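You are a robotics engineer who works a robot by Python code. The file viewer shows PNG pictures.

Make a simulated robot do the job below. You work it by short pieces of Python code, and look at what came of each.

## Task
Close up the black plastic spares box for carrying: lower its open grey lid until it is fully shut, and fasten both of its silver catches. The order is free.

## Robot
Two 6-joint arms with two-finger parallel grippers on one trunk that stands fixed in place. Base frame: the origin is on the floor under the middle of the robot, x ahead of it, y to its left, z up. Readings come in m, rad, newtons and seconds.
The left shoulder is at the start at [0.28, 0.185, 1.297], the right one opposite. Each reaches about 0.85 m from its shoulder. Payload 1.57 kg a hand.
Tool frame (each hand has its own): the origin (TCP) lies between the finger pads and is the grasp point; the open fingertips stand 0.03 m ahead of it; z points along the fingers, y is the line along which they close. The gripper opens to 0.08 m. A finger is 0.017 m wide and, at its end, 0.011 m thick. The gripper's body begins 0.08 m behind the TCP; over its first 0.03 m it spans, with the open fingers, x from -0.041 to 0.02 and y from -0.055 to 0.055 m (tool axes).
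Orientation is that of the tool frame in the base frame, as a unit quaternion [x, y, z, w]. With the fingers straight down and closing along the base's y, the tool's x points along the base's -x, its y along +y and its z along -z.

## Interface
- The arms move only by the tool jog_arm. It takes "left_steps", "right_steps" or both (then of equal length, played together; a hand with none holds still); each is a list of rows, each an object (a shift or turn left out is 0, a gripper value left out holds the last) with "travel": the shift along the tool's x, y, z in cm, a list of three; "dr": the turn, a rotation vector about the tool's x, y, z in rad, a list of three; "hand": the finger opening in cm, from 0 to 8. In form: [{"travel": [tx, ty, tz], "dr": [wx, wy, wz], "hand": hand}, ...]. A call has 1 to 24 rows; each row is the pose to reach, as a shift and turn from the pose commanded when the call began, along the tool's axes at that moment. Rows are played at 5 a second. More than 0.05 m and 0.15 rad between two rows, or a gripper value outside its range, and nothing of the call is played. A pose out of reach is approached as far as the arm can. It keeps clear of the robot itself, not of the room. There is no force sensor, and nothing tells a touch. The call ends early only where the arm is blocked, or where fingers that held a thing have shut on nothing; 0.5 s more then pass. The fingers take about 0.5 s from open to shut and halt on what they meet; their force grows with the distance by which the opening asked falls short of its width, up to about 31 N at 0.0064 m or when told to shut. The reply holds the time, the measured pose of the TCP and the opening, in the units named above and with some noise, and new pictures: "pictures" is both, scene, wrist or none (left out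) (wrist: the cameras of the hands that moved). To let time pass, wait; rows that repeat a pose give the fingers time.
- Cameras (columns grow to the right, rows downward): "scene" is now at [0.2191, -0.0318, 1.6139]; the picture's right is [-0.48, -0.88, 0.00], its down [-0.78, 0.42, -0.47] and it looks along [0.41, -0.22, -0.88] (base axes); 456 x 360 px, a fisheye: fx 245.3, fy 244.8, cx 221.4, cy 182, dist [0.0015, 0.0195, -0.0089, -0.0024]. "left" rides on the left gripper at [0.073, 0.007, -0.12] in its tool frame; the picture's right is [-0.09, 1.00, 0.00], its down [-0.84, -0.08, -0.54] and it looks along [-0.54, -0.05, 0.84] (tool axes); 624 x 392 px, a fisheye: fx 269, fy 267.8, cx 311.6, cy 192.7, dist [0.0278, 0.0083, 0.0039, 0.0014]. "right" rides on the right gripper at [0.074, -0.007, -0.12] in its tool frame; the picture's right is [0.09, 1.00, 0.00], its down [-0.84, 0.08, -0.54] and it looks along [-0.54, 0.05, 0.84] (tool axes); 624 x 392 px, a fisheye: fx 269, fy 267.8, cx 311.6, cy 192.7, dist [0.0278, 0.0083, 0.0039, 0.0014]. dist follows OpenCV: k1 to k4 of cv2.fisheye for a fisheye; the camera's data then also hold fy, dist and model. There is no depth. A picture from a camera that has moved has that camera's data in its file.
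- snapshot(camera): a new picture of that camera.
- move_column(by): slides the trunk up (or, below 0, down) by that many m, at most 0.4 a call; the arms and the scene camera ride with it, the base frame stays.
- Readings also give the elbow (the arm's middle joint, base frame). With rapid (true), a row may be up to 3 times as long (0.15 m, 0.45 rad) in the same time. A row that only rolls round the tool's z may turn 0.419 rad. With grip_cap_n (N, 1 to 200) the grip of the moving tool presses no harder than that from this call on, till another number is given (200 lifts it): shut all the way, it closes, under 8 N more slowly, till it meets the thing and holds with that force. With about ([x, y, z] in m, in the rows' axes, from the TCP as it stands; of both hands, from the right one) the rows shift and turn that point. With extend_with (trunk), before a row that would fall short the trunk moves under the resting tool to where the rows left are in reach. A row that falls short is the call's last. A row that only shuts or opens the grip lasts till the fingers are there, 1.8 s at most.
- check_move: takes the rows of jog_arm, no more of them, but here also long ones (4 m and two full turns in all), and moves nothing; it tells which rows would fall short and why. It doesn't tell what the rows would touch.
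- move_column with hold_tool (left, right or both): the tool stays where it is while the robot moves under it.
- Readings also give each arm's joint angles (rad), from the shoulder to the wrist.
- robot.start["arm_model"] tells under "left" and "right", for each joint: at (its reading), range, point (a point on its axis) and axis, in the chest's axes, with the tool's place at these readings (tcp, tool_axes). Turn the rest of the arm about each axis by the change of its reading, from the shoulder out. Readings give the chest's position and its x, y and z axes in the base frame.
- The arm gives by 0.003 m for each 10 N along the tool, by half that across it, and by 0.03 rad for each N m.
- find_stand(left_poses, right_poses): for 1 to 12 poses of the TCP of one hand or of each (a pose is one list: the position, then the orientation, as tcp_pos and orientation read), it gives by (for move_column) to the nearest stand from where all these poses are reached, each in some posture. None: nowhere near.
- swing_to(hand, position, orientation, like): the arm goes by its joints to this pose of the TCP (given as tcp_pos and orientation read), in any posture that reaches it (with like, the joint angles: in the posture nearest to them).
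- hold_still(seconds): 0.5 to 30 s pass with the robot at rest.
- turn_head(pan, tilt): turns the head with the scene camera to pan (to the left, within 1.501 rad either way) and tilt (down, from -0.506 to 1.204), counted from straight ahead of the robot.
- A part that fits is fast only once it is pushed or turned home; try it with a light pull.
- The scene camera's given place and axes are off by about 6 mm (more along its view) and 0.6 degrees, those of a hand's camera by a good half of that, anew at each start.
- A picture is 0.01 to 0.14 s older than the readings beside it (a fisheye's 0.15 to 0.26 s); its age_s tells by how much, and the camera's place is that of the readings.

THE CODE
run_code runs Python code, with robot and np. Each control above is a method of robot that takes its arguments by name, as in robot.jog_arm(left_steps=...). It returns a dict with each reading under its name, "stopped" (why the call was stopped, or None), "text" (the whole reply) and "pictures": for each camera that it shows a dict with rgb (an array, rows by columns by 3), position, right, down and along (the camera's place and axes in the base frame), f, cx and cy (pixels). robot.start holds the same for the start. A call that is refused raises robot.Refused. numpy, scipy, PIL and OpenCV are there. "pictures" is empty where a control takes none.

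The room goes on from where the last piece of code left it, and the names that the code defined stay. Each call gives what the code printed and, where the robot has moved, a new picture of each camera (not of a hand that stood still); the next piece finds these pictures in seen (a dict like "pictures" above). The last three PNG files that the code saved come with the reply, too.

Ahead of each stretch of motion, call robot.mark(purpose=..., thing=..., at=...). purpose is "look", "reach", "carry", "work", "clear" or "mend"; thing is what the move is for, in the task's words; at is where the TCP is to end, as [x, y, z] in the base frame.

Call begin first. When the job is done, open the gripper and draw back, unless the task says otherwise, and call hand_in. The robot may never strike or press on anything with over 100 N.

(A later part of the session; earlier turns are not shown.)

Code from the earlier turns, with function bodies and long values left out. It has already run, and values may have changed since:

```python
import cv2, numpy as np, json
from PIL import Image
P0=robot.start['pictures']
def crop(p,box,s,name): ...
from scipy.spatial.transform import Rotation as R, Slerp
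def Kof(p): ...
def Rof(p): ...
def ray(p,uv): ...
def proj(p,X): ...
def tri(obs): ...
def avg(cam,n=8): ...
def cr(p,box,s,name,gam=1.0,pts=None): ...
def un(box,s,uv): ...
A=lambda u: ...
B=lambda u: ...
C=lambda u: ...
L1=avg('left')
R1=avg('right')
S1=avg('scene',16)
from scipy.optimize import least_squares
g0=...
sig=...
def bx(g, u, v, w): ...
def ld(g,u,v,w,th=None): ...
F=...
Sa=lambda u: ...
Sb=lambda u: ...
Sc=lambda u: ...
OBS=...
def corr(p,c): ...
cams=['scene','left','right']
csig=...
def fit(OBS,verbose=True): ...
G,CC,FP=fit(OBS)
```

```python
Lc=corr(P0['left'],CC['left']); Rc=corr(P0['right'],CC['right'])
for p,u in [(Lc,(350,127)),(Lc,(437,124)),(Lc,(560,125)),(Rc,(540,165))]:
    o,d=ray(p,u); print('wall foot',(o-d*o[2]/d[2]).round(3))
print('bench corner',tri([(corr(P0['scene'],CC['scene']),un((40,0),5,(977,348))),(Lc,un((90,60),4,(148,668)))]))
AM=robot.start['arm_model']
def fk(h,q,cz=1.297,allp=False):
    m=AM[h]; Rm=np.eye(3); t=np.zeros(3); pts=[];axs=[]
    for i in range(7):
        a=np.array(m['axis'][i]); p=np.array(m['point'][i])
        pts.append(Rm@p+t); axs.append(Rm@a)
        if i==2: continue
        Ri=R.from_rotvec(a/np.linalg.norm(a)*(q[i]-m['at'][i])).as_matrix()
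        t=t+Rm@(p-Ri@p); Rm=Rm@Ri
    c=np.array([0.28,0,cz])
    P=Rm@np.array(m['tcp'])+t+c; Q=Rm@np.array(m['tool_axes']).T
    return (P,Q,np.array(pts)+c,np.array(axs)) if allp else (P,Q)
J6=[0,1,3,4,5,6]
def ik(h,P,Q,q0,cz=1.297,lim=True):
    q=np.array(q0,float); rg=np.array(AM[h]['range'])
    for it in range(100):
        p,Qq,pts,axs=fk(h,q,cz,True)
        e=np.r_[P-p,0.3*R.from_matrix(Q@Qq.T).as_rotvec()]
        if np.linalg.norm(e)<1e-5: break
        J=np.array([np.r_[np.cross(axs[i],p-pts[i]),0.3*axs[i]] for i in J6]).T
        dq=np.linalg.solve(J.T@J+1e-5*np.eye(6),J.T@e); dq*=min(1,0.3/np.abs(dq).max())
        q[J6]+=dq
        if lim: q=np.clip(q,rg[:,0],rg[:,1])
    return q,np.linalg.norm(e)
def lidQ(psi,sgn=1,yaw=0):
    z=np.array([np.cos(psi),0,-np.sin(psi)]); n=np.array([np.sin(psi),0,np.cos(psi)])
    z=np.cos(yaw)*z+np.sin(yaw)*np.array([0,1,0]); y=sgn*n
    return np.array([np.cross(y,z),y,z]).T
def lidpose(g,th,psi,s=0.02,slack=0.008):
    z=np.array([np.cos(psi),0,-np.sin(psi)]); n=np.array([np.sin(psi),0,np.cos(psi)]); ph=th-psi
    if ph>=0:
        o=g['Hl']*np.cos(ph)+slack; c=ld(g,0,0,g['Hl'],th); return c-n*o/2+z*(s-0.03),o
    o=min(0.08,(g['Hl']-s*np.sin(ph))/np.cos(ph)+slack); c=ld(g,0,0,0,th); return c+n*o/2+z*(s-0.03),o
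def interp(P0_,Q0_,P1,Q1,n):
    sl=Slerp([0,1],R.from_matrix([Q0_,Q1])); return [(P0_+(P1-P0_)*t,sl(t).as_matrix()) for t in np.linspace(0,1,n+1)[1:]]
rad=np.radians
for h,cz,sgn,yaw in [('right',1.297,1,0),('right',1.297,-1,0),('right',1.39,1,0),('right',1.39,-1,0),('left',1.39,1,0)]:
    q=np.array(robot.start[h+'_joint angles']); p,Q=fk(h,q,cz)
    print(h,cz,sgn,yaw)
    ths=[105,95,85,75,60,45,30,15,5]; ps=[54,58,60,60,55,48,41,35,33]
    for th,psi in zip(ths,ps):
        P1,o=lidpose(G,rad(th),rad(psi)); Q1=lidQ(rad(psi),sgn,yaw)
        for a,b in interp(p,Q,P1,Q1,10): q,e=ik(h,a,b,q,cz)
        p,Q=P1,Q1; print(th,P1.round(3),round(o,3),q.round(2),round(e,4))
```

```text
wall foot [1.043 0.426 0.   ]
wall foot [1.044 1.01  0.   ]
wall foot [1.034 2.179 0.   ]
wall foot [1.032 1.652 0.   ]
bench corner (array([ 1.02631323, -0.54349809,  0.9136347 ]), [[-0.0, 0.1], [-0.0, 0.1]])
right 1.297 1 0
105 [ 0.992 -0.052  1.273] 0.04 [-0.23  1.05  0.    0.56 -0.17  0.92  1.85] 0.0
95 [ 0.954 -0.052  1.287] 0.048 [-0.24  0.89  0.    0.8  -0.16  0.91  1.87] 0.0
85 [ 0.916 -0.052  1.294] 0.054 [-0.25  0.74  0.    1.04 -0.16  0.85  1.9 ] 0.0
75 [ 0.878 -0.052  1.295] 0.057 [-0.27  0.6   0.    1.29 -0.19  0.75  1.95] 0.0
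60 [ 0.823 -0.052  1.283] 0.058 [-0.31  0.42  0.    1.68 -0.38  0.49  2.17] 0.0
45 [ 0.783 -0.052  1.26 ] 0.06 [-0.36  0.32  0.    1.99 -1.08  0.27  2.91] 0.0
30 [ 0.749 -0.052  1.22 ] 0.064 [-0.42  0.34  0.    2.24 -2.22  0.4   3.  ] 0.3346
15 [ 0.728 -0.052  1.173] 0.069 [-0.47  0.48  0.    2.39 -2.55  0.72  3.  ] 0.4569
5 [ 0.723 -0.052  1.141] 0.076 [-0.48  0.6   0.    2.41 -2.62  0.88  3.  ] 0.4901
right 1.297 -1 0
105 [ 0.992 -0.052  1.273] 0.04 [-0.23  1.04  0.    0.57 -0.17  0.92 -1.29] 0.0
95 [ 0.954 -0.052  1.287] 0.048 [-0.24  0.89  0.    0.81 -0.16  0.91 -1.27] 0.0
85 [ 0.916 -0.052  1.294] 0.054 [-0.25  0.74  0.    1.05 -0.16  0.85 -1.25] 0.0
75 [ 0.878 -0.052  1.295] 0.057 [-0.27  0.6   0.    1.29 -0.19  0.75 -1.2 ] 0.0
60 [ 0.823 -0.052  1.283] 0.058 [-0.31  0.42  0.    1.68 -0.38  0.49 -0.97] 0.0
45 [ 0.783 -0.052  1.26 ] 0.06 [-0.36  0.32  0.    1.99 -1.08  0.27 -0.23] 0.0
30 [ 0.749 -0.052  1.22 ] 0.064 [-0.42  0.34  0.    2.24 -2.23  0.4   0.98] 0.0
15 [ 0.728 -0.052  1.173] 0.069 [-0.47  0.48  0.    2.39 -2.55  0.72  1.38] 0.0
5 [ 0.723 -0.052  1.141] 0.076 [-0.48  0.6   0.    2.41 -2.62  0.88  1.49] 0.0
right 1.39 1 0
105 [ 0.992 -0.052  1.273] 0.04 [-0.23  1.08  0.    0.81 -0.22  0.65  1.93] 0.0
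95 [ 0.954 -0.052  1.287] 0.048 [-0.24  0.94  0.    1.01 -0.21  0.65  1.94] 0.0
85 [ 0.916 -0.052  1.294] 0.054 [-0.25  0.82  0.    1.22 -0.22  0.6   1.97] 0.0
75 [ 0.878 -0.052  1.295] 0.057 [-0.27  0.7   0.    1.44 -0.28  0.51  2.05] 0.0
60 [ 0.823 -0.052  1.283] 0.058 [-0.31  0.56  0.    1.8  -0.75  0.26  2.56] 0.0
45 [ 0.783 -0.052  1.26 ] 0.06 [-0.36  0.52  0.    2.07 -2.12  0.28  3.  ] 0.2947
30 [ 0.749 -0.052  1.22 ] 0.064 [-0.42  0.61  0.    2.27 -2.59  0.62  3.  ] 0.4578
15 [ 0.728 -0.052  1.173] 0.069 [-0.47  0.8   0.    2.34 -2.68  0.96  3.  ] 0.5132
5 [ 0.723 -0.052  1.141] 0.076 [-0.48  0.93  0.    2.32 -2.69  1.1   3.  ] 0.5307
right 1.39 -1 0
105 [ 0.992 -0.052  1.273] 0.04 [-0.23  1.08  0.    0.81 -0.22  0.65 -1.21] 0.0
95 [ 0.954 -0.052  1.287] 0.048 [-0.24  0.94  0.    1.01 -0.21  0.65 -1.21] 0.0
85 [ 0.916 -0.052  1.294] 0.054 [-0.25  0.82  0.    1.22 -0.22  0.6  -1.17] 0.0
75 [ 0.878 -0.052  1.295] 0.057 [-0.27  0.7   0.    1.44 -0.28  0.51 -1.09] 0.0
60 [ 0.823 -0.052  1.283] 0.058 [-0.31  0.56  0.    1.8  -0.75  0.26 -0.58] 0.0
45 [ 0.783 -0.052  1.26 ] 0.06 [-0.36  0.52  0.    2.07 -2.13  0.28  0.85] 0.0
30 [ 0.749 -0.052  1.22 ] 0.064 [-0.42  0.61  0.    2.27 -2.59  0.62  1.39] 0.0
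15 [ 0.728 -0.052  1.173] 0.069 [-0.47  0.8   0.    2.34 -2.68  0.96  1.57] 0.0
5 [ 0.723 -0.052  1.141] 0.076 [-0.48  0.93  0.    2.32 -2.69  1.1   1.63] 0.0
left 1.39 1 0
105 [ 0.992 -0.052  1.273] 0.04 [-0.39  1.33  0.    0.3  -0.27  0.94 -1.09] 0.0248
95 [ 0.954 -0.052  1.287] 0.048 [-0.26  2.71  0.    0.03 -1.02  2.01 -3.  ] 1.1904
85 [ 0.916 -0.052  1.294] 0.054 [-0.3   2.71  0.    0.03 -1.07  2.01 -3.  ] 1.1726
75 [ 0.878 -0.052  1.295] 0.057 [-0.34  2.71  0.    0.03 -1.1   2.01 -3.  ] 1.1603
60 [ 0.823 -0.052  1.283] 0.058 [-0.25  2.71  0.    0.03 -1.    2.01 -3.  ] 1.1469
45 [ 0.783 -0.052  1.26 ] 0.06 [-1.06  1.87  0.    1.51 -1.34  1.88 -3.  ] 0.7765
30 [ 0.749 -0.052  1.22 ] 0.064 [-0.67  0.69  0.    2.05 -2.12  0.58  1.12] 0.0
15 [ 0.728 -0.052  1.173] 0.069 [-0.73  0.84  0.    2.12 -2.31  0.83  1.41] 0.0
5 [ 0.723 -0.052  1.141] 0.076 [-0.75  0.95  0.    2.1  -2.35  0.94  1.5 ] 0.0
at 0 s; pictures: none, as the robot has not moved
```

```python
def zn(psi): return np.array([np.cos(psi),0,-np.sin(psi)]),np.array([np.sin(psi),0,np.cos(psi)])
def pose_tip(tip,psi,yaw,o,which,sgn=1):
    # tip: pad-side middle of the fingertip of upper (+1) / lower (-1) finger, 0 = between
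    Q=lidQ(psi,sgn,yaw); z,n=zn(psi)
    return tip-which*n*o/2-0.03*Q[:,2],Q
def sim(h,ps,q,cz,pr=True):
    p,Q=fk(h,q,cz)
    for P1,Q1 in ps:
        for a,b in interp(p,Q,P1,Q1,10): q,e=ik(h,a,b,q,cz)
        p,Q=P1,Q1
        if pr: print(P1.round(3),q.round(2),round(e,4),'elbow',fk(h,q,cz,True)[2][3].round(2),'wrist',fk(h,q,cz,True)[2][5].round(2))
    return q
def p7(P,Q): return list(map(float,P))+list(map(float,R.from_matrix(Q).as_quat()))
for cz in (1.297,1.387):
    ps=[]
    for th,psi,yaw in [(105,58,18),(95,56,20),(85,53,22),(72,48,25)]:
        ps.append(pose_tip(ld(G,-0.005,0,0.022,rad(th)),rad(psi),rad(yaw),0.026,1))
    for th,psi,yaw,o in [(60,44,28,.05),(45,40,30,.065),(30,36,30,.07),(15,32,30,.08),(5,30,30,.08)]:
        ps.append(pose_tip(ld(G,0,0,0,rad(th))+0.015*zn(rad(psi))[0],rad(psi),rad(yaw),o,-1))
    ps.append(pose_tip(np.array([0.675,-0.06,1.1]),rad(28),rad(30),0.08,-1))
    cR=[pose_tip(np.array(t),rad(15),rad(30),0,0) for t in [(0.66,-0.21,1.03),(0.69,-0.205,1.035),(0.69,-0.205,1.08),(0.69,-0.17,1.1)]]
    cL=[pose_tip(np.array(t),rad(15),rad(-30),0,0,-1) for t in [(0.66,0.11,1.03),(0.69,0.102,1.035),(0.69,0.102,1.08),(0.69,0.067,1.1)]]
    print(cz); sim('right',ps+cR,np.array(robot.start['right_joint angles']),cz)
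    print('left'); sim('left',[pose_tip(np.array([0.68,0.22,1.2]),rad(30),rad(-35),0,0,-1)]+cL,np.array(robot.start['left_joint angles']),cz)
print(robot.find_stand(right_poses=[p7(*a) for a in (ps[0],ps[5],ps[8],ps[9],cR[0],cR[3])],left_poses=[p7(*a) for a in cL+cL[:2]])['text'])
```

```text
1.297
[ 0.961 -0.061  1.307] [-0.1   0.89  0.    0.77  0.33  0.93  1.45] 0.0 elbow [ 0.56 -0.16  1.48] wrist [ 0.85 -0.13  1.49]
[ 0.925 -0.062  1.315] [-0.09  0.7   0.    1.12  0.44  0.76  1.31] 0.0 elbow [ 0.52 -0.16  1.53] wrist [ 0.81 -0.14  1.49]
[ 0.888 -0.063  1.316] [-0.08  0.54  0.    1.41  0.62  0.61  1.11] 0.0 elbow [ 0.48 -0.17  1.56] wrist [ 0.76 -0.15  1.48]
[ 0.84  -0.065  1.307] [-0.06  0.4   0.    1.74  1.04  0.46  0.63] 0.0 elbow [ 0.44 -0.18  1.59] wrist [ 0.7  -0.16  1.46]
[ 0.818 -0.066  1.292] [-0.03  0.37  0.    1.91  1.47  0.47  0.14] 0.0 elbow [ 0.43 -0.18  1.59] wrist [ 0.68 -0.17  1.43]
[ 0.78  -0.067  1.264] [-0.02  0.34  0.    2.13  1.92  0.55 -0.39] 0.0 elbow [ 0.42 -0.18  1.6 ] wrist [ 0.63 -0.18  1.39]
[ 0.748 -0.067  1.224] [-0.02  0.38  0.    2.33  2.3   0.71 -0.85] 0.0 elbow [ 0.44 -0.18  1.59] wrist [ 0.59 -0.18  1.34]
[ 0.728 -0.067  1.179] [-0.02  0.53  0.    2.43  2.5   0.95 -1.15] 0.0 elbow [ 0.48 -0.18  1.56] wrist [ 0.56 -0.18  1.28]
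[ 0.722 -0.067  1.144] [-0.02  0.67  0.    2.45  2.57  1.11 -1.28] 0.0 elbow [ 0.51 -0.18  1.53] wrist [ 0.55 -0.18  1.24]
[ 0.671 -0.075  1.148] [ 0.01  0.67  0.    2.57  2.58  1.29 -1.41] 0.0376 elbow [ 0.51 -0.19  1.53] wrist [ 0.52 -0.19  1.24]
[ 0.635 -0.225  1.037] [ 0.74  1.26  0.    2.34  1.93  1.49 -1.88] 0.0 elbow [ 0.52 -0.4   1.36] wrist [ 0.45 -0.34  1.09]
[ 0.665 -0.22   1.042] [ 0.64  1.22  0.    2.3   2.01  1.5  -1.79] 0.0 elbow [ 0.54 -0.38  1.38] wrist [ 0.48 -0.33  1.09]
[ 0.665 -0.22   1.087] [ 0.64  1.07  0.    2.4   2.01  1.48 -1.74] 0.0 elbow [ 0.52 -0.37  1.42] wrist [ 0.48 -0.33  1.14]
[ 0.665 -0.185  1.107] [ 0.52  1.01  0.    2.5   2.13  1.53 -1.75] 0.0 elbow [ 0.54 -0.33  1.44] wrist [ 0.48 -0.3   1.16]
left
[0.659 0.237 1.212] [ 0.69  0.45  0.    2.43  1.65  1.11 -0.97] 0.0 elbow [0.42 0.3  1.58] wrist [0.5  0.37 1.3 ]
[0.635 0.125 1.037] [ 0.3   1.34  0.    2.47  2.3   1.8  -1.93] 0.0 elbow [0.59 0.28 1.34] wrist [0.45 0.24 1.09]
[0.665 0.117 1.042] [ 0.22  1.28  0.    2.42  2.39  1.75 -1.81] 0.0 elbow [0.6  0.26 1.36] wrist [0.48 0.23 1.09]
[0.665 0.117 1.087] [ 0.22  1.12  0.    2.53  2.4   1.71 -1.78] 0.0 elbow [0.58 0.25 1.41] wrist [0.48 0.23 1.14]
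[0.665 0.082 1.107] [ 0.05  1.05  0.    2.57  2.56  1.75 -1.7 ] 0.0081 elbow [0.58 0.2  1.43] wrist [0.48 0.19 1.16]
1.387
[ 0.961 -0.061  1.307] [-0.1   0.93  0.    0.99  0.42  0.68  1.32] 0.0 elbow [ 0.56 -0.16  1.56] wrist [ 0.85 -0.13  1.49]
[ 0.925 -0.062  1.315] [-0.09  0.78  0.    1.29  0.61  0.54  1.11] 0.0 elbow [ 0.53 -0.16  1.6 ] wrist [ 0.81 -0.14  1.49]
[ 0.888 -0.063  1.316] [-0.08  0.65  0.    1.55  0.92  0.43  0.76] 0.0 elbow [ 0.51 -0.17  1.63] wrist [ 0.76 -0.15  1.48]
[ 0.84  -0.065  1.307] [-0.06  0.55  0.    1.85  1.59  0.4   0.02] 0.0 elbow [ 0.48 -0.17  1.65] wrist [ 0.7  -0.16  1.46]
[ 0.818 -0.066  1.292] [-0.03  0.55  0.    1.99  1.96  0.51 -0.42] 0.0 elbow [ 0.48 -0.18  1.65] wrist [ 0.68 -0.17  1.43]
[ 0.78  -0.067  1.264] [-0.02  0.57  0.    2.18  2.26  0.69 -0.81] 0.0 elbow [ 0.49 -0.18  1.65] wrist [ 0.63 -0.18  1.39]
[ 0.748 -0.067  1.224] [-0.02  0.67  0.    2.32  2.48  0.92 -1.12] 0.0 elbow [ 0.51 -0.18  1.62] wrist [ 0.59 -0.18  1.34]
[ 0.728 -0.067  1.179] [-0.02  0.86  0.    2.37  2.58  1.16 -1.32] 0.0 elbow [ 0.55 -0.18  1.58] wrist [ 0.56 -0.18  1.28]
[ 0.722 -0.067  1.144] [-0.02  1.    0.    2.34  2.61  1.29 -1.4 ] 0.0 elbow [ 0.58 -0.18  1.53] wrist [ 0.55 -0.18  1.24]
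[ 0.671 -0.075  1.148] [ 0.01  1.05  0.    2.5   2.61  1.5  -1.53] 0.0 elbow [ 0.58 -0.19  1.52] wrist [ 0.5  -0.19  1.24]
[ 0.635 -0.225  1.037] [ 0.74  1.54  0.    2.08  1.93  1.5  -1.9 ] 0.0 elbow [ 0.52 -0.41  1.36] wrist [ 0.45 -0.34  1.09]
[ 0.665 -0.22   1.042] [ 0.64  1.5   0.    2.05  2.01  1.51 -1.82] 0.0 elbow [ 0.54 -0.38  1.37] wrist [ 0.48 -0.33  1.09]
[ 0.665 -0.22   1.087] [ 0.64  1.37  0.    2.18  2.01  1.51 -1.81] 0.0 elbow [ 0.54 -0.38  1.42] wrist [ 0.48 -0.33  1.14]
[ 0.665 -0.185  1.107] [ 0.52  1.32  0.    2.29  2.13  1.59 -1.84] 0.0 elbow [ 0.56 -0.35  1.43] wrist [ 0.48 -0.3   1.16]
left
[0.659 0.237 1.212] [ 0.69  0.78  0.    2.39  1.78  1.15 -1.28] 0.0 elbow [0.48 0.35 1.6 ] wrist [0.5  0.37 1.3 ]
[0.635 0.125 1.037] [ 0.3   1.61  0.    2.2   2.3   1.8  -1.93] 0.0 elbow [0.59 0.28 1.34] wrist [0.45 0.24 1.09]
[0.665 0.117 1.042] [ 0.22  1.56  0.    2.16  2.39  1.76 -1.83] 0.0 elbow [0.6  0.26 1.36] wrist [0.48 0.23 1.09]
[0.665 0.117 1.087] [ 0.22  1.42  0.    2.29  2.39  1.77 -1.83] 0.0 elbow [0.6  0.26 1.4 ] wrist [0.48 0.23 1.14]
[0.665 0.082 1.107] [ 0.05  1.37  0.    2.36  2.55  1.84 -1.76] 0.0 elbow [0.61 0.2  1.42] wrist [0.48 0.19 1.16]
by: None
at 0 s; pictures: scene
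```

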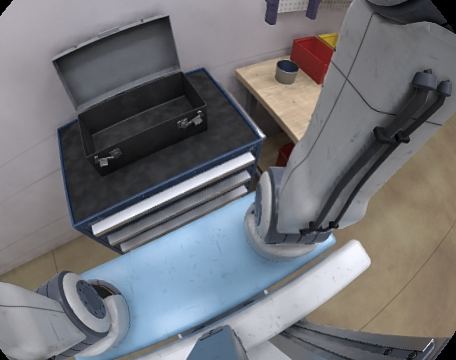

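```python
for i,a in enumerate(ps+cR): print('R',i,a[0].round(3),robot.find_stand(right_poses=[p7(*a)])['text'])
for i,a in enumerate(cL): print('L',i,a[0].round(3),robot.find_stand(left_poses=[p7(*a)])['text'])
```

```text
R 0 [ 0.961 -0.061  1.307] by: None
R 1 [ 0.925 -0.062  1.315] by: 0.0
R 2 [ 0.888 -0.063  1.316] by: 0.0
R 3 [ 0.84  -0.065  1.307] by: 0.0
R 4 [ 0.818 -0.066  1.292] by: 0.0
R 5 [ 0.78  -0.067  1.264] by: 0.0
R 6 [ 0.748 -0.067  1.224] by: 0.0
R 7 [ 0.728 -0.067  1.179] by: 0.0
R 8 [ 0.722 -0.067  1.144] by: 0.0
R 9 [ 0.671 -0.075  1.148] by: -0.2
R 10 [ 0.635 -0.225  1.037] by: 0.0
R 11 [ 0.665 -0.22   1.042] by: 0.0
R 12 [ 0.665 -0.22   1.087] by: 0.0
R 13 [ 0.665 -0.185  1.107] by: 0.0
L 0 [0.635 0.125 1.037] by: 0.0
L 1 [0.665 0.117 1.042] by: 0.0
L 2 [0.665 0.117 1.087] by: 0.0
L 3 [0.665 0.082 1.107] by: -0.3
at 0 s; pictures: scene
```

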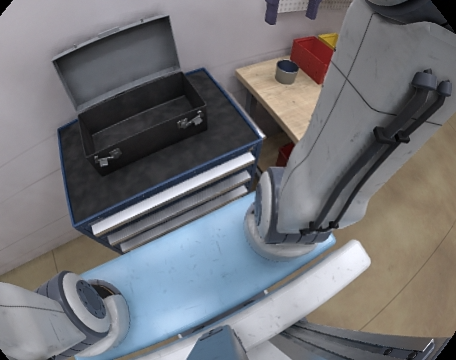

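```python
CMD={h:(np.array(robot.start[h+'_tcp_pos']),R.from_quat(robot.start[h+'_orientation']).as_matrix()) for h in ('left','right')}
def rows(h,poses,base=None):
    P,Q=base or CMD[h]; out=[]
    for t in poses:
        r={'travel':(100*Q.T@(t[0]-P)).tolist(),'dr':R.from_matrix(Q.T@t[1]).as_rotvec().tolist()}
        if len(t)>2 and t[2] is not None: r['hand']=float(np.clip(100*t[2],0,8))
        out.append(r)
    return out
for dz in (0,0.09):
    sh=lambda L:[(a-np.array([0,0,dz]),b) for a,b in L]
    print(dz,robot.check_move(right_steps=rows('right',sh(ps+cR)))['text'])
    print(dz,robot.check_move(left_steps=rows('left',sh([pose_tip(np.array([0.68,0.22,1.2]),rad(30),rad(-35),0,0,-1)]+cL)))['text'])
```

```text
0 right hand would fall short: row 10, 11 (row 10: joint 3 at its end (1 is at the shoulder); short by 0.021 m and 0.017 rad; another posture of the arm reaches the last pose; with extend_with the robot looks for a place from which the rows are in reach)
0 left hand would fall short: row 5 (row 5: joint 3 at its end (1 is at the shoulder); short by 0.016 m and 0.0 rad; the last pose is in reach with the trunk moved by 0.05 m; with extend_with the robot looks for a place from which the rows are in reach)
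0.09 every row is in reach
0.09 every row is in reach
at 0 s; pictures: scene
```

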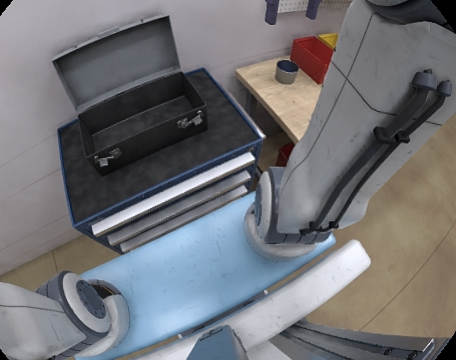

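```python
OPEN={'left':0.08,'right':0.08}
LAST={}
def show(r):
    print('stopped:',r['stopped'],'t',r['clock'])
    for h in ('left','right'):
        P=np.array(r[h+'_tcp_pos']); Q=R.from_quat(r[h+'_orientation']).as_matrix()
        print(h,P,'err mm',(1000*(P-CMD[h][0])).round(1),'rot err',R.from_matrix(Q@CMD[h][1].T).as_rotvec().round(4),'open',r[h+'_opening'],r[h+'_joint angles'])
    print('chest',r['chest position']); LAST['r']=r
def play(left=None,right=None,**kw):
    a={}
    if left: a['left_steps']=rows('left',left)
    if right: a['right_steps']=rows('right',right)
    c=robot.check_move(**a)['text']
    if 'every row is in reach' not in c: print('NOT PLAYED',c); return None
    r=robot.jog_arm(**a,**kw)
    for h,L in (('left',left),('right',right)):
        if L:
            CMD[h]=(L[-1][0],L[-1][1])
            if len(L[-1])>2 and L[-1][2] is not None: OPEN[h]=L[-1][2]
    show(r); return r
def ease(n):
    t=np.linspace(0,1,n+1)[1:]; return 0.5*t+0.5*(3*t**2-2*t**3)
def bez(h,ctrl,Q1,o1,n,rotend=1.0):
    from math import comb
    P,Q=CMD[h]; pts=[P]+[np.array(c) for c in ctrl]; m=len(pts)-1; sl=Slerp([0,1],R.from_matrix([Q,Q1]))
    return [(sum(comb(m,i)*t**i*(1-t)**(m-i)*pts[i] for i in range(m+1)),sl(min(1,t/rotend)).as_matrix(),OPEN[h]+(o1-OPEN[h])*t) for t in ease(n)]
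Pl,Ql=pose_tip(ld(G,-0.005,0,0.022,G['th']),rad(58),rad(18),0.03,1)
Ppre=Pl-0.06*Ql[:,2]
robot.mark(purpose='reach',thing='grey lid of the spares box',at=Ppre.tolist())
r=robot.move_column(by=0.088)
for h in CMD: CMD[h]=(np.array(r[h+'_tcp_pos']),R.from_quat(r[h+'_orientation']).as_matrix())
show(r)
S2=avg('scene',8); S2['cam']='scene'
path=bez('right',[[0.72,-0.2,1.55],Ppre-0.10*Ql[:,2],Ppre],Ql,0.03,18)
q=sim('right',[a[:2] for a in path],np.array(r['right_joint angles']),r['chest position'][2],False); print(q)
r=play(right=path)
```

```text
stopped: None t 1.6
left [0.5647 0.2306 1.5696] err mm [0. 0. 0.] rot err [0. 0. 0.] open 0.0801 [0.161, -0.091, 0.0, 1.506, 0.0, 1.728, -0.159]
right [ 0.5167 -0.3234  1.557 ] err mm [0. 0. 0.] rot err [0. 0. 0.] open 0.08 [0.532, -0.145, 0.0, 1.609, 0.0, 1.679, -0.534]
chest [0.28, -0.0007, 1.3835]
[-0.06627022  0.75931172  0.          1.14769204  0.43704011  0.70736803
  1.28798174]
stopped: None t 5.7
left [0.5638 0.231  1.5704] err mm [-0.9  0.4  0.8] rot err [0. 0. 0.] open 0.0801 [0.161, -0.091, 0.0, 1.503, 0.0, 1.73, -0.159]
right [ 0.9293 -0.0815  1.3532] err mm [-1.5 -1.8 -0.2] rot err [-0.0011  0.0041  0.0004] open 0.0303 [-0.065, 0.757, 0.0, 1.154, 0.438, 0.71, 1.286]
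chest [0.2798, -0.0007, 1.3835]
at 6 s; pictures: scene, right, left
```

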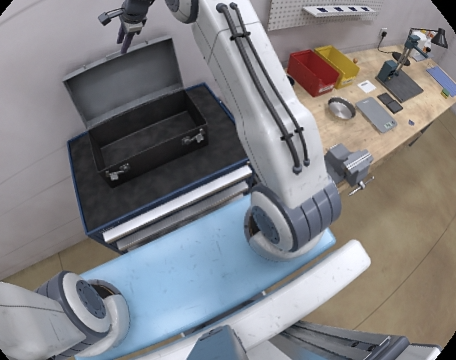

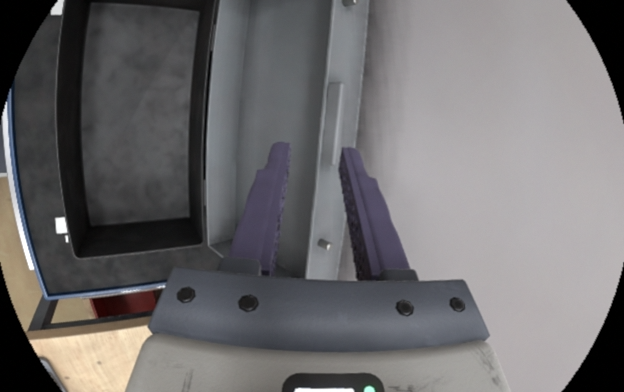

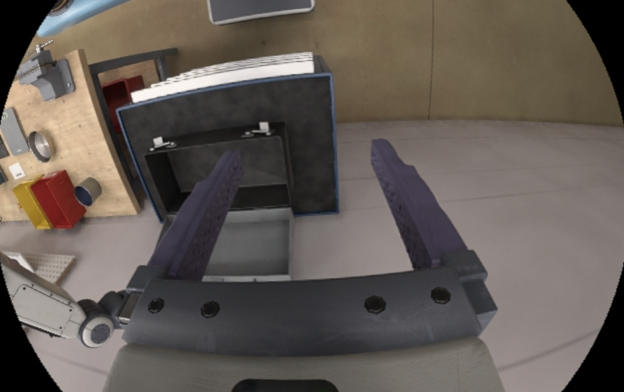

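```python
def av(c,n=8):
    p=avg(c,n); p['cam']=c; return p
R3=av('right');L3=av('left');S3=av('scene')
cp=lambda p:corr(p,CC[p['cam']])
pts=[F[n](G) for n in F]
cr(cp(R3),(260,0,400,180),7,'a.png',0.8,pts)
cr(cp(R3),(30,180,380,310),4,'b.png',0.7,pts)
cr(cp(L3),(130,110,350,290),6,'c.png',0.7,pts)
```

```text
at 6 s; pictures: a.png, b.png, c.png
```

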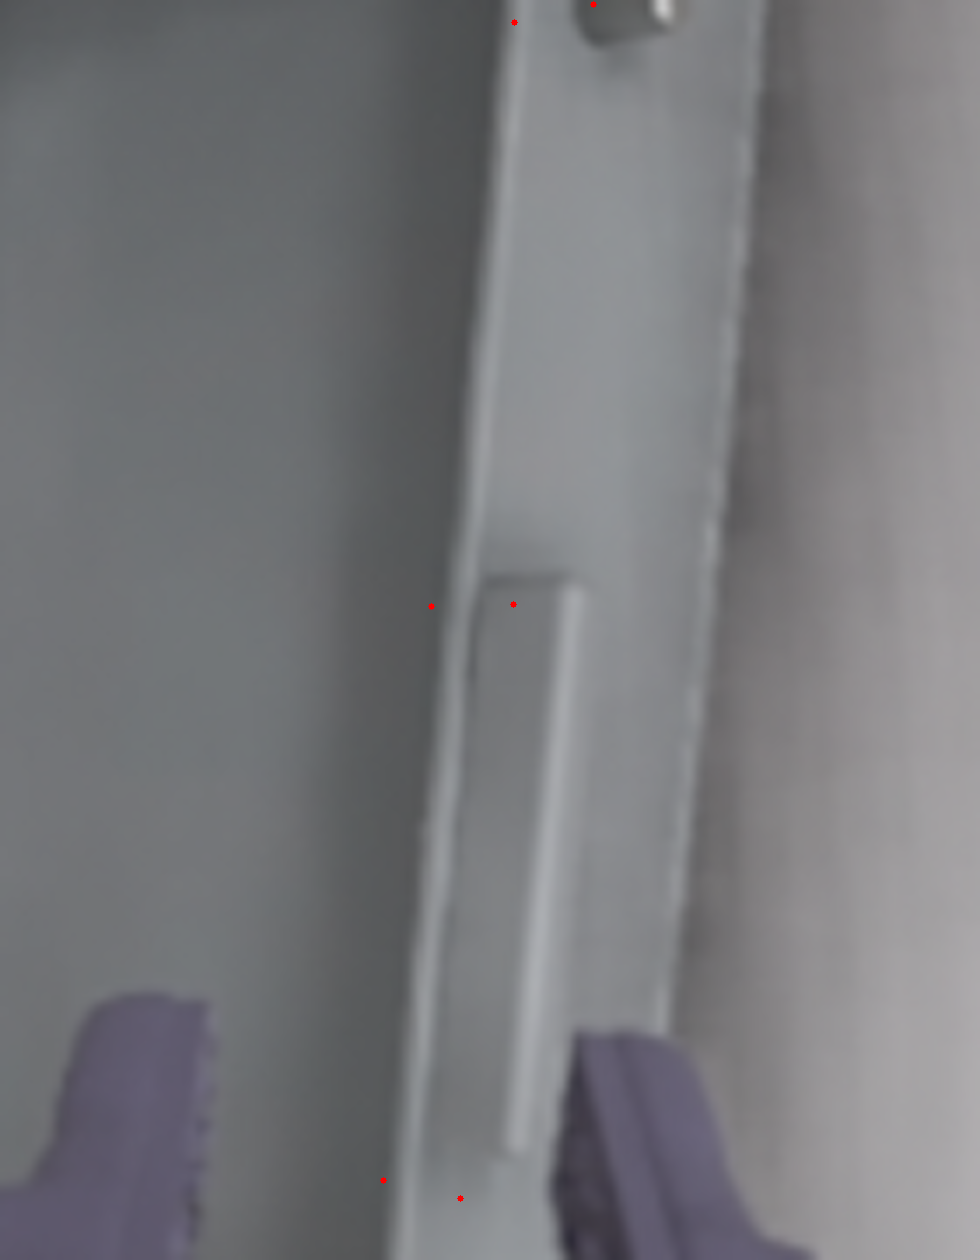

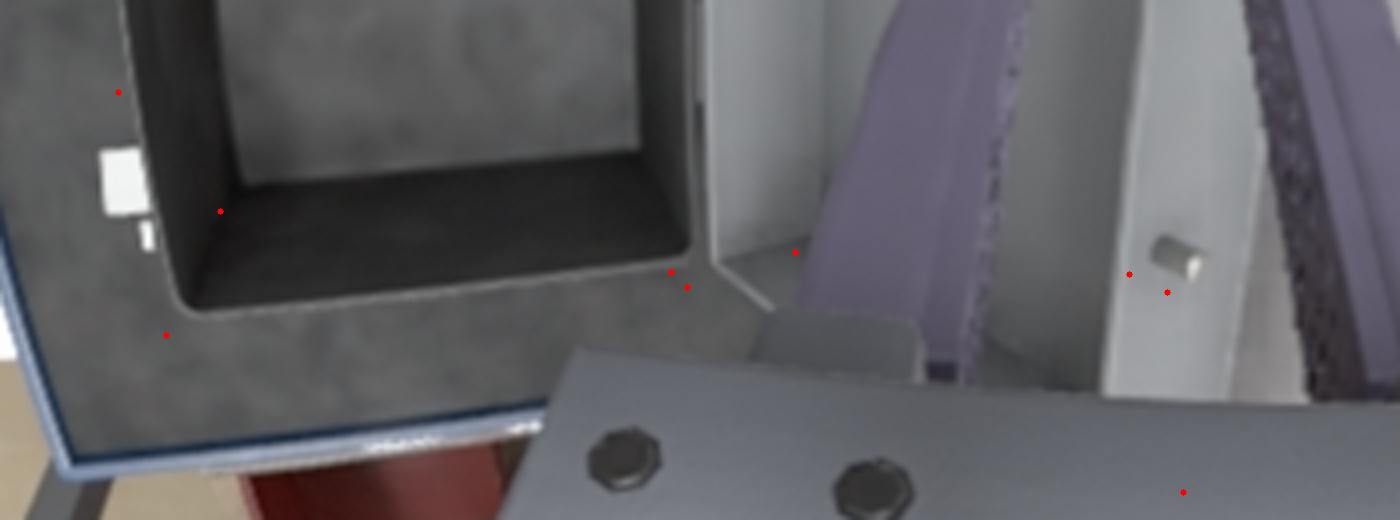

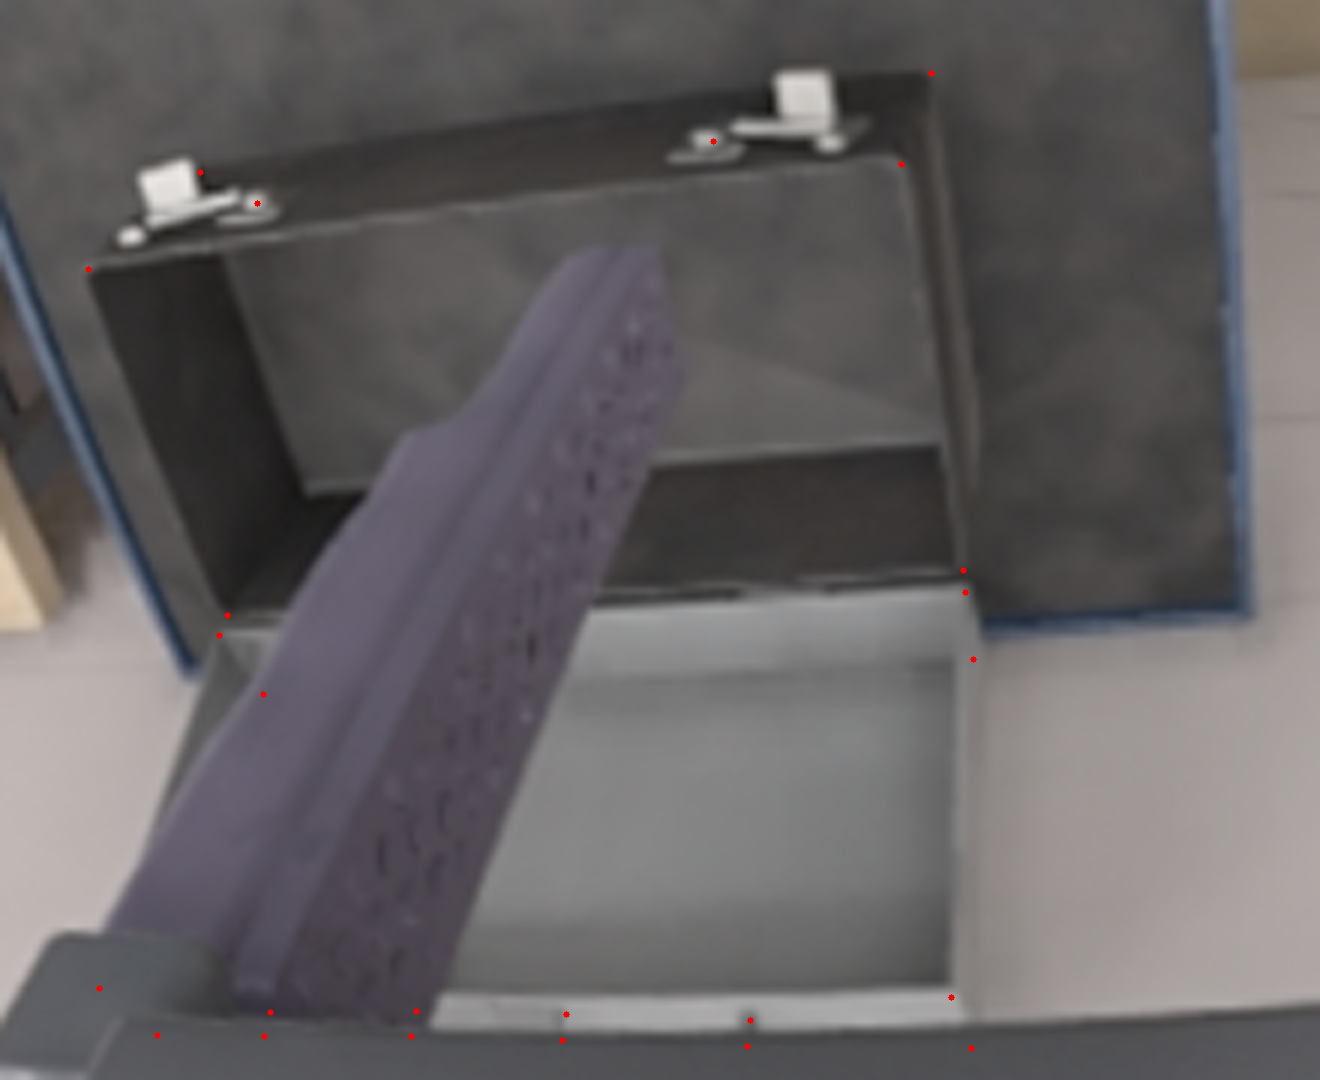

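```python
cr(cp(S2),(55,25,225,195),7,'a.png',0.7)
cr(cp(S3),(85,15,165,85),14,'b.png',0.8)
cr(R3,(300,70,370,180),10,'c.png',1.2)
```

```text
at 6 s; pictures: a.png, b.png, c.png
```

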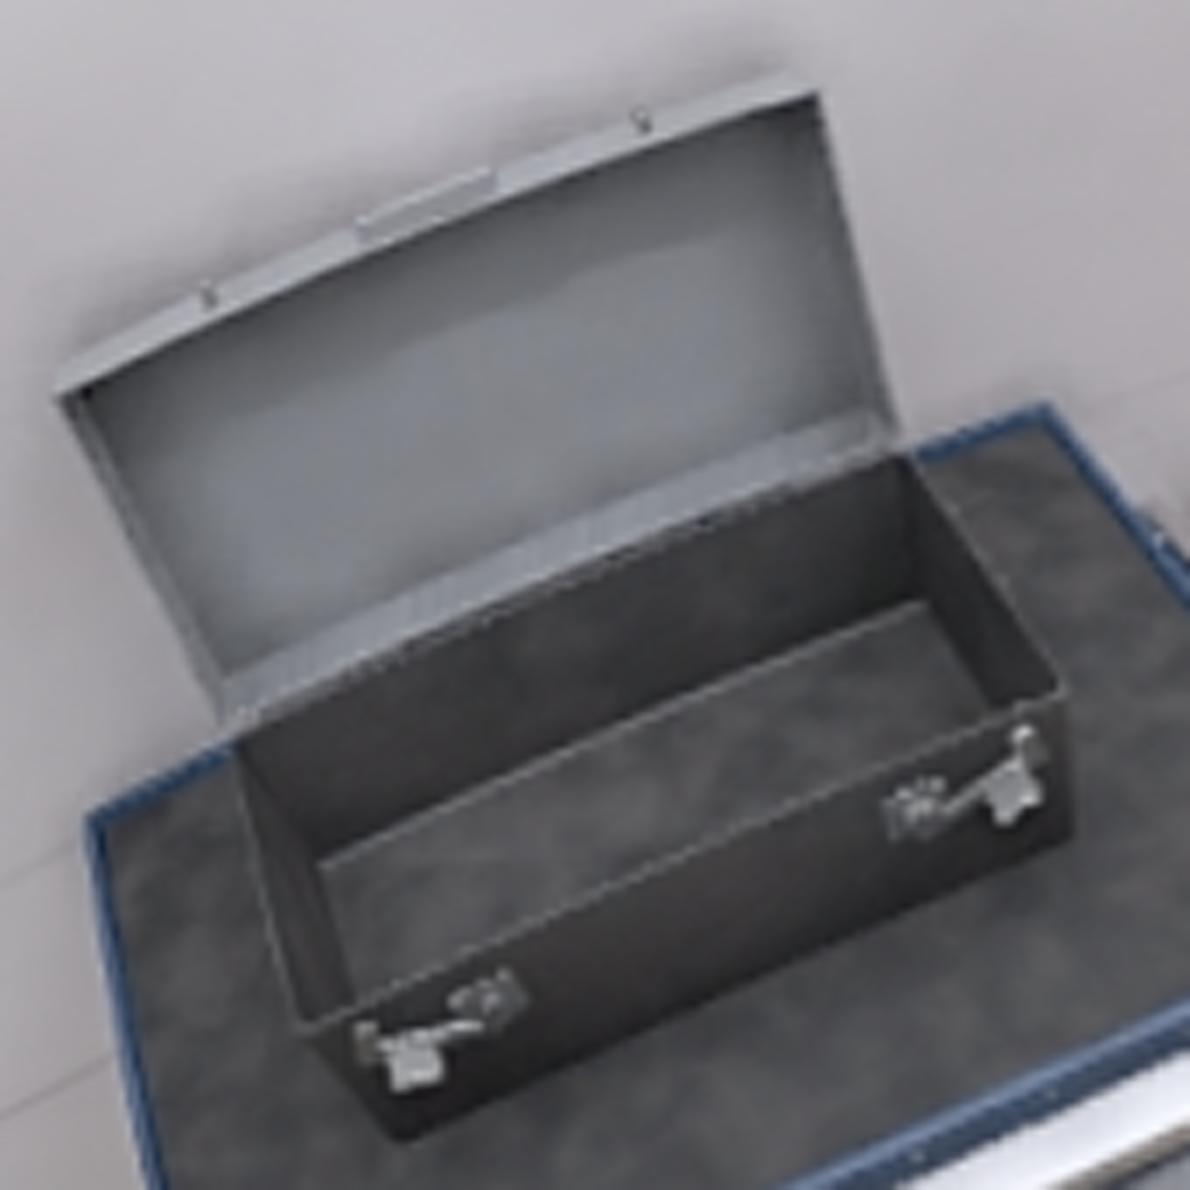

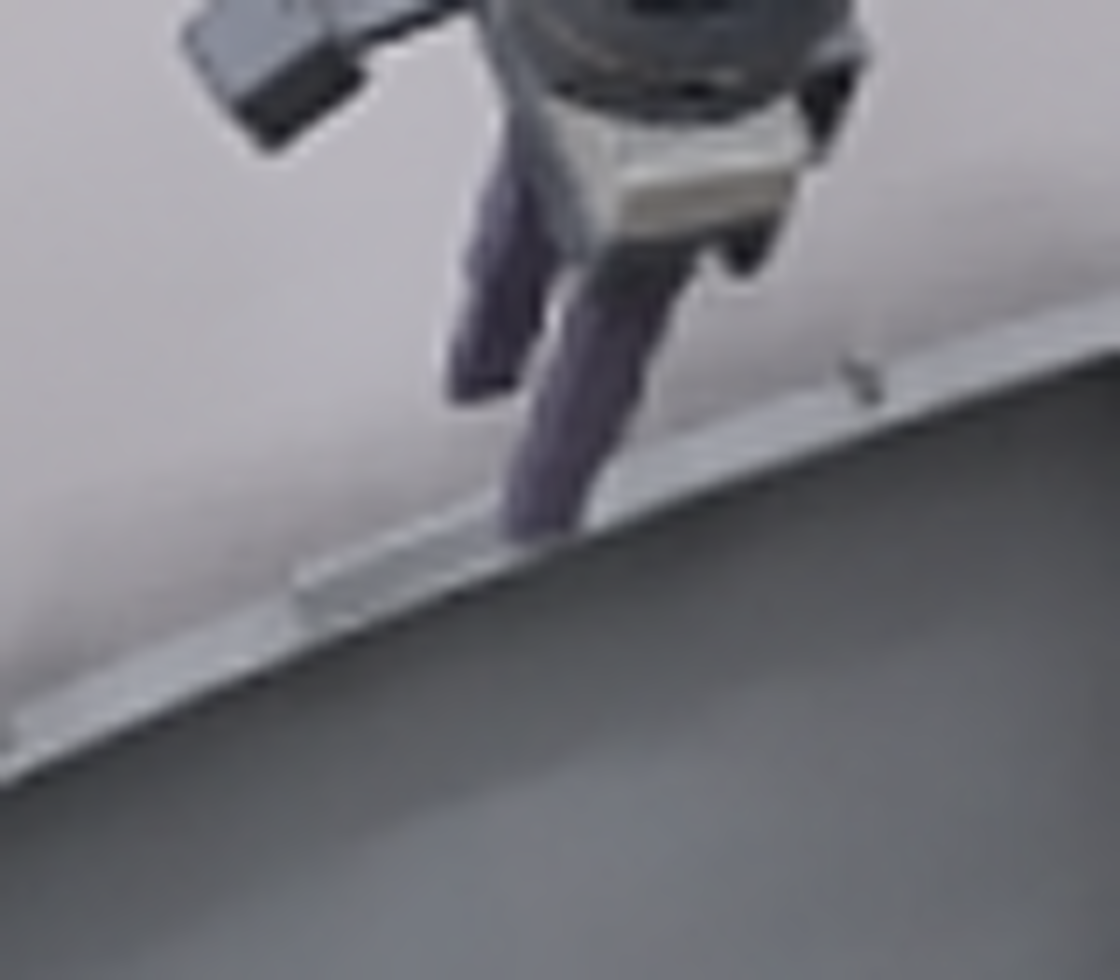

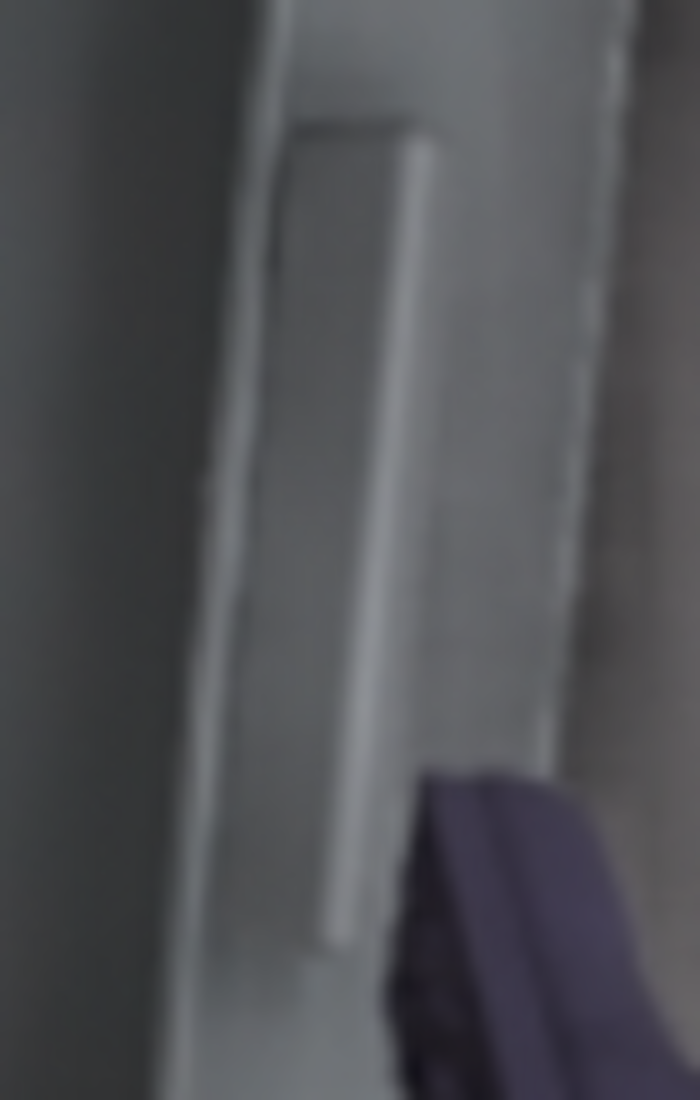

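```python
Ra=lambda u:(R3,un((260,0),7,u)); Rb=lambda u:(R3,un((30,180),4,u)); Rcc=lambda u:(R3,un((300,70),10,u))
Lcc=lambda u:(L3,un((130,110),6,u)); S2a=lambda u:(S2,un((55,25),7,u)); S3b=lambda u:(S3,un((85,15),14,u))
def add(**k):
    for n,o in k.items(): OBS.setdefault(n,[]).extend(o)
add(FR=[Rb((184,313)),Lcc((88,268)),S2a((1064,694))],BR=[Rb((694,257)),S2a((908,452)),Lcc((224,612))],FL=[Lcc((901,157)),S2a((303,1030))],BL=[Lcc((962,566)),S2a((233,738))],
 botFL=[Lcc((932,72)),S2a((400,1145))],botFR=[S2a((1076,835))],lBR=[Rb((711,264)),S2a((902,440)),Lcc((218,633))],lBL=[S2a((222,724)),Lcc((972,585))],
 tabL=[Lcc((805,95)),S2a((416,1067))],tabR=[Lcc((169,186)),S2a((1015,797))],tipL=[Lcc((831,143)),S2a((367,1030))],tipR=[Lcc((131,236)),S2a((1024,737)),Rb((148,236))],
 pivL=[Lcc((707,139)),S2a((490,997))],pivR=[Lcc((256,203)),S2a((922,803))],
 cartBR=[Lcc((188,673)),S2a((1043,405))],cartBL=[Lcc((1246,615)),S2a((88,820))],cartFR=[Rb((66,473))],
 lFL=[S2a((53,394)),Lcc((965,993))],lFR=[S2a((820,88))],lFLt=[S2a((68,360))],lFRt=[S2a((785,72))],
 lipLo=[Rcc((407,135)),S2a((355,225)),S3b((290,588))],lipRo=[Rcc((323,948)),S2a((490,172))],lipLi=[Rcc((290,128)),S2a((366,243))],lipRi=[Rcc((212,945)),S2a((497,190))],
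 pinRo=[Rb((1194,267)),S2a((640,112)),S3b((848,362))],pinRi=[Rb((1162,250)),S2a((645,131)),S3b((872,398))],pinLo=[S2a((206,286))],pinLi=[S2a((212,305))])
OBS['lBLi']=[];OBS['lBRi']=[]
g0.update(lipt=0.004);sig.update(lipt=0.003)
F['lipLt']=lambda g:ld(g,-g['lipo'],g['lipw']/2,g['liph']+g['lipt']); F['lipRt']=lambda g:ld(g,-g['lipo'],-g['lipw']/2,g['liph']+g['lipt'])
add(lipLt=[Rcc((436,137))],lipRt=[Rcc((353,948))])
def line_obs(name,fn,o,v0):
    k='v_'+name; g0[k]=v0; sig[k]=0.2; F[name]=lambda g,k=k:fn(g,g[k]); OBS[name]=[o]
for i,(o,v) in enumerate([(Ra((503,10)),.11),(Ra((450,580)),.035),(Ra((392,1200)),-.04),(Rb((1104,385)),-.15)]): line_obs(f'rim{i}',lambda g,v:ld(g,0,v,0),o,v)
for i,(o,v) in enumerate([(Ra((768,10)),.11),(Ra((718,580)),.035),(Ra((675,1000)),-.03),(Rb((1230,385)),-.17)]): line_obs(f'top{i}',lambda g,v:ld(g,0,v,g['Hl']),o,v)
def toolpose(p,h='right'):
    # tool pose from the camera's nominal pose
    p0=P0[h]; Pt=np.array(robot.start[h+'_tcp_pos']); Qt=R.from_quat(robot.start[h+'_orientation']).as_matrix()
    Rct=Qt.T@Rof(p0); tc=Qt.T@(p0['position']-Pt)
    Q=Rof(p)@Rct.T; return p['position']-Q@tc,Q,tc
print(toolpose(R3)[0],toolpose(R3)[2],CMD['right'][0])
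Pt,Qt=CMD['right']
F['fu']=lambda g,X=Pt+Qt@[0,0.015,0.03]:X; F['fl']=lambda g,X=Pt+Qt@[0,-0.024,0.029]:X
add(fu=[S3b((482,400))],fl=[S3b((542,542))])
G,CC,FP=fit(OBS)
```

```text
[ 0.92777004 -0.07922673  1.35344026] [ 0.0723 -0.0056 -0.1198] [ 0.93081114 -0.07973649  1.35339283]
FL [0.7179 0.1454 1.0809] [[-0.4, 0.3], [-0.1, 1.0], [-0.0, 0.4], [0.2, 0.9], [0.2, 0.2]]
FR [ 0.718  -0.2461  1.0809] [[0.4, -0.1], [0.5, -1.0], [-0.5, 0.3], [0.0, 0.5], [-0.5, 0.0], [0.3, -0.6]]
BL [0.9189 0.1454 1.0809] [[-0.0, -0.2], [-0.1, -1.3], [0.4, 0.5], [0.3, 0.4]]
BR [ 0.919  -0.246   1.0809] [[-0.5, 0.2], [-0.9, 0.1], [2.2, -0.4], [-0.1, -0.7], [-0.6, 0.2], [0.3, 0.6]]
botFL [0.7169 0.1464 0.964 ] [[-1.0, 0.5], [-0.0, -0.3], [-0.3, 0.0], [-0.4, 0.2]]
botFR [ 0.717  -0.2471  0.964 ] [[0.9, -0.8], [-0.8, -0.8], [0.4, -0.0]]
tabL [0.6938 0.1049 1.0524] [[-0.1, 0.2], [-0.2, 0.6], [-0.1, -0.5], [0.1, -0.1], [0.0, -0.4]]
tabR [ 0.6945 -0.2051  1.0518] [[0.4, 0.3], [0.1, 0.0], [0.1, 0.0], [-0.0, -0.1], [-0.2, -0.5]]
cartFR [ 0.5924 -0.3839  0.9689] [[-0.1, 0.5], [0.5, -0.1], [-0.5, -0.0], [0.4, 0.3]]
cartBL [1.0341 0.2819 0.9777] [[-0.1, -0.3], [-0.2, 0.7], [-0.1, -0.8], [0.3, -0.3], [-0.0, -0.2]]
cartFL [0.5909 0.2828 0.9696] [[-0.2, 0.6], [0.0, -0.5]]
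cartBR [ 1.0396 -0.3824  0.9723] [[-0.1, -0.3], [0.1, -0.3], [-0.0, 0.4], [0.1, 0.2]]
pivL [0.7097 0.0613 1.0516] [[0.1, 0.3], [0.4, 0.6], [1.0, -0.3], [0.8, 0.2], [0.0, 0.4]]
pivR [ 0.7098 -0.162   1.0516] [[0.0, -0.1], [0.6, -0.0], [-0.2, 0.3], [-0.2, -0.1], [-0.4, 0.5]]
tipL [0.7071 0.1174 1.0761] [[0.1, -0.6], [-0.2, 0.2], [0.2, -0.4], [0.1, -0.4], [-0.1, -0.2]]
tipR [ 0.7084 -0.2177  1.0735] [[-0.3, -0.3], [-0.4, -0.3], [0.6, 0.1], [0.5, -0.2], [-0.3, -0.3], [-0.3, 0.4]]
lFL [0.9768 0.1465 1.2871] [[0.2, -0.6], [0.1, -0.1], [-1.6, 0.7]]
lFR [ 0.977  -0.247   1.2871] [[-0.6, 0.0], [-0.4, -0.4]]
lBL [0.9236 0.1464 1.0913] [[0.5, 0.7], [-1.7, 0.0], [0.3, -0.0], [-1.0, 0.9]]
lBR [ 0.9238 -0.247   1.0913] [[0.2, 0.2], [0.4, -0.6], [-0.0, 0.5], [-0.3, -0.8], [0.3, 0.3]]
lBLi [0.9777 0.1435 1.0797] []
lBRi [ 0.9778 -0.244   1.0797] []
lFLt [1.033  0.1465 1.2719] [[-0.1, -0.0], [-0.6, -0.1]]
lFRt [ 1.0332 -0.247   1.2719] [[2.6, -1.2], [-0.1, -0.4]]
lipLo [ 0.9859 -0.0163  1.2968] [[0.1, 0.0], [-0.2, -0.6], [0.1, -0.2], [0.1, -0.0]]
lipRo [ 0.9859 -0.0843  1.2968] [[-0.2, 0.2], [0.0, 0.7], [0.0, -0.3]]
lipLi [ 0.9828 -0.0163  1.2855] [[-0.1, -0.1], [0.0, 0.3], [-0.3, 0.3]]
lipRi [ 0.9828 -0.0843  1.2855] [[-0.0, 0.4], [0.3, -1.4], [0.0, 0.2]]
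pinLo [0.9951 0.0614 1.2936] [[0.5, 0.3], [-0.1, 0.1]]
pinLi [0.9922 0.0614 1.283 ] [[0.6, 0.2], [0.3, 0.2]]
pinRo [ 0.9952 -0.1619  1.2936] [[-0.1, -0.2], [0.5, -0.3], [-0.1, 0.1], [0.8, 0.3]]
pinRi [ 0.9923 -0.1619  1.283 ] [[0.1, -0.1], [-0.5, -0.1], [0.0, 0.3], [-0.1, 0.6]]
lipLt [ 0.99   -0.0163  1.2957] [[-0.1, 0.1]]
lipRt [ 0.99   -0.0843  1.2957] [[0.1, 0.3]]
rim0 [0.9769 0.0552 1.2871] [[-0.2, -0.0]]
rim1 [ 0.9769 -0.0172  1.2871] [[-0.1, -0.0]]
rim2 [ 0.9769 -0.0911  1.2871] [[0.0, 0.0]]
rim3 [ 0.9769 -0.1941  1.2871] [[0.1, 0.0]]
top0 [1.033  0.0815 1.2719] [[-0.6, -0.0]]
top1 [ 1.0331 -0.0064  1.2719] [[0.0, 0.0]]
top2 [ 1.0331 -0.0666  1.2719] [[0.0, 0.0]]
top3 [ 1.0331 -0.2196  1.2719] [[0.9, 0.1]]
fu [ 0.9587 -0.0705  1.3371] [[0.0, 0.4]]
fl [ 0.9251 -0.0708  1.3173] [[-0.5, -0.3]]
{'x0': (0.717, 0.0015), 'y0': (-0.0504, 0.0011), 'yaw': (0.0003, 0.0028), 'W': (0.3935, 0.0013), 'D': (0.203, 0.0009), 'zr': (1.0809, 0.0022), 'zb': (0.964, 0.003), 'th': (1.836, 0.0064), 'hx': (0.0058, 0.0005), 'hz': (0.0037, 0.0008), 'Hl': (0.0582, 0.001), 'py': (0.1117, 0.0006), 'pz': (-0.0294, 0.0016), 'px': (-0.0072, 0.001), 'lipw': (0.068, 0.0007), 'lipo': (0.0117, 0.0005), 'liph': (0.0062, 0.0007), 'pinh': (0.0159, 0.001), 'pino': (0.0111, 0.0008), 'lipt': (0.0042, 0.0008), 'v_rim0': (0.1055, 0.0011), 'v_rim1': (0.0331, 0.0006), 'v_rim2': (-0.0408, 0.0006), 'v_rim3': (-0.1439, 0.0011), 'v_top0': (0.1317, 0.0015), 'v_top1': (0.0439, 0.0008), 'v_top2': (-0.0163, 0.0007), 'v_top3': (-0.1694, 0.0015)}
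{'scene': array([-0.0001,  0.0033, -0.0021, -0.0081,  0.0003, -0.0026]), 'left': array([ 0.0011,  0.0005,  0.0033, -0.0004,  0.0061, -0.0043]), 'right': array([-0.0004,  0.0033, -0.0024, -0.0088, -0.0026,  0.0002])}
at 6 s; pictures: none, as the robot has not moved
```

```python
TC={'right':np.array([0.074,-0.007,-0.12]),'left':np.array([0.073,0.007,-0.12])}
for h,p in (('right',R3),('left',L3)):
    P=p['position']-CMD[h][1]@TC[h]; print(h,P,CMD[h][0]); 
    CMD[h]=(0.7*P+0.3*np.array(LAST['r'][h+'_tcp_pos']),CMD[h][1])
def lip_pose(g,th,psi,yaw,o,clear=0.0,u=-0.004):
    ph=th-psi; w=g['liph']+g['lipt']+(g['lipo']+u)*np.tan(ph)+clear/np.cos(ph)
    return pose_tip(ld(g,u,0,w,th),psi,yaw,o,1)+(o,)
P1,Q1,o1=lip_pose(G,G['th'],rad(58),rad(18),0.026,clear=0.004,u=-0.005)
print(P1, CMD['right'][1].T@(P1-CMD['right'][0]), ik('right',P1,Q1,LAST['r']['right_joint angles'],1.384))
robot.mark(purpose='reach',thing='lip of the grey lid',at=P1.tolist())
r=play(right=bez('right',[P1-0.035*Q1[:,2]+0.002*Q1[:,1],P1],Q1,o1,7))
R4=av('right');S4=av('scene')
pts=[F[n](G) for n in F if n not in('fu','fl')]
cr(cp(R4),(260,40,400,260),5,'a.png',0.9,pts)
cr(cp(S4),(85,15,165,85),14,'b.png',0.8,pts)
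```

```text
right [ 0.92993212 -0.08059614  1.3539319 ] [ 0.93081114 -0.07973649  1.35339283]
left [0.56407371 0.23124577 1.57145423] [0.5647 0.2306 1.5696]
[ 0.97470077 -0.05954829  1.3031253 ] [-0.00034341  0.01131975  0.0700467 ] (array([-0.09578926,  0.9935024 ,  0.        ,  0.86648775,  0.39546159,
        0.73902213,  1.35553755]), 1.437345671894802e-06)
stopped: None t 7.6
left [0.5638 0.231  1.5704] err mm [-0.2 -0.2 -0.7] rot err [0. 0. 0.] open 0.0801 [0.161, -0.091, 0.0, 1.503, 0.0, 1.73, -0.159]
right [ 0.9737 -0.06    1.3031] err mm [-1.  -0.5 -0. ] rot err [-0.0032  0.0023  0.0025] open 0.0276 [-0.098, 0.998, 0.0, 0.859, 0.393, 0.745, 1.36]
chest [0.2799, -0.0007, 1.3835]
at 8 s; pictures: scene, right, a.png, b.png
```

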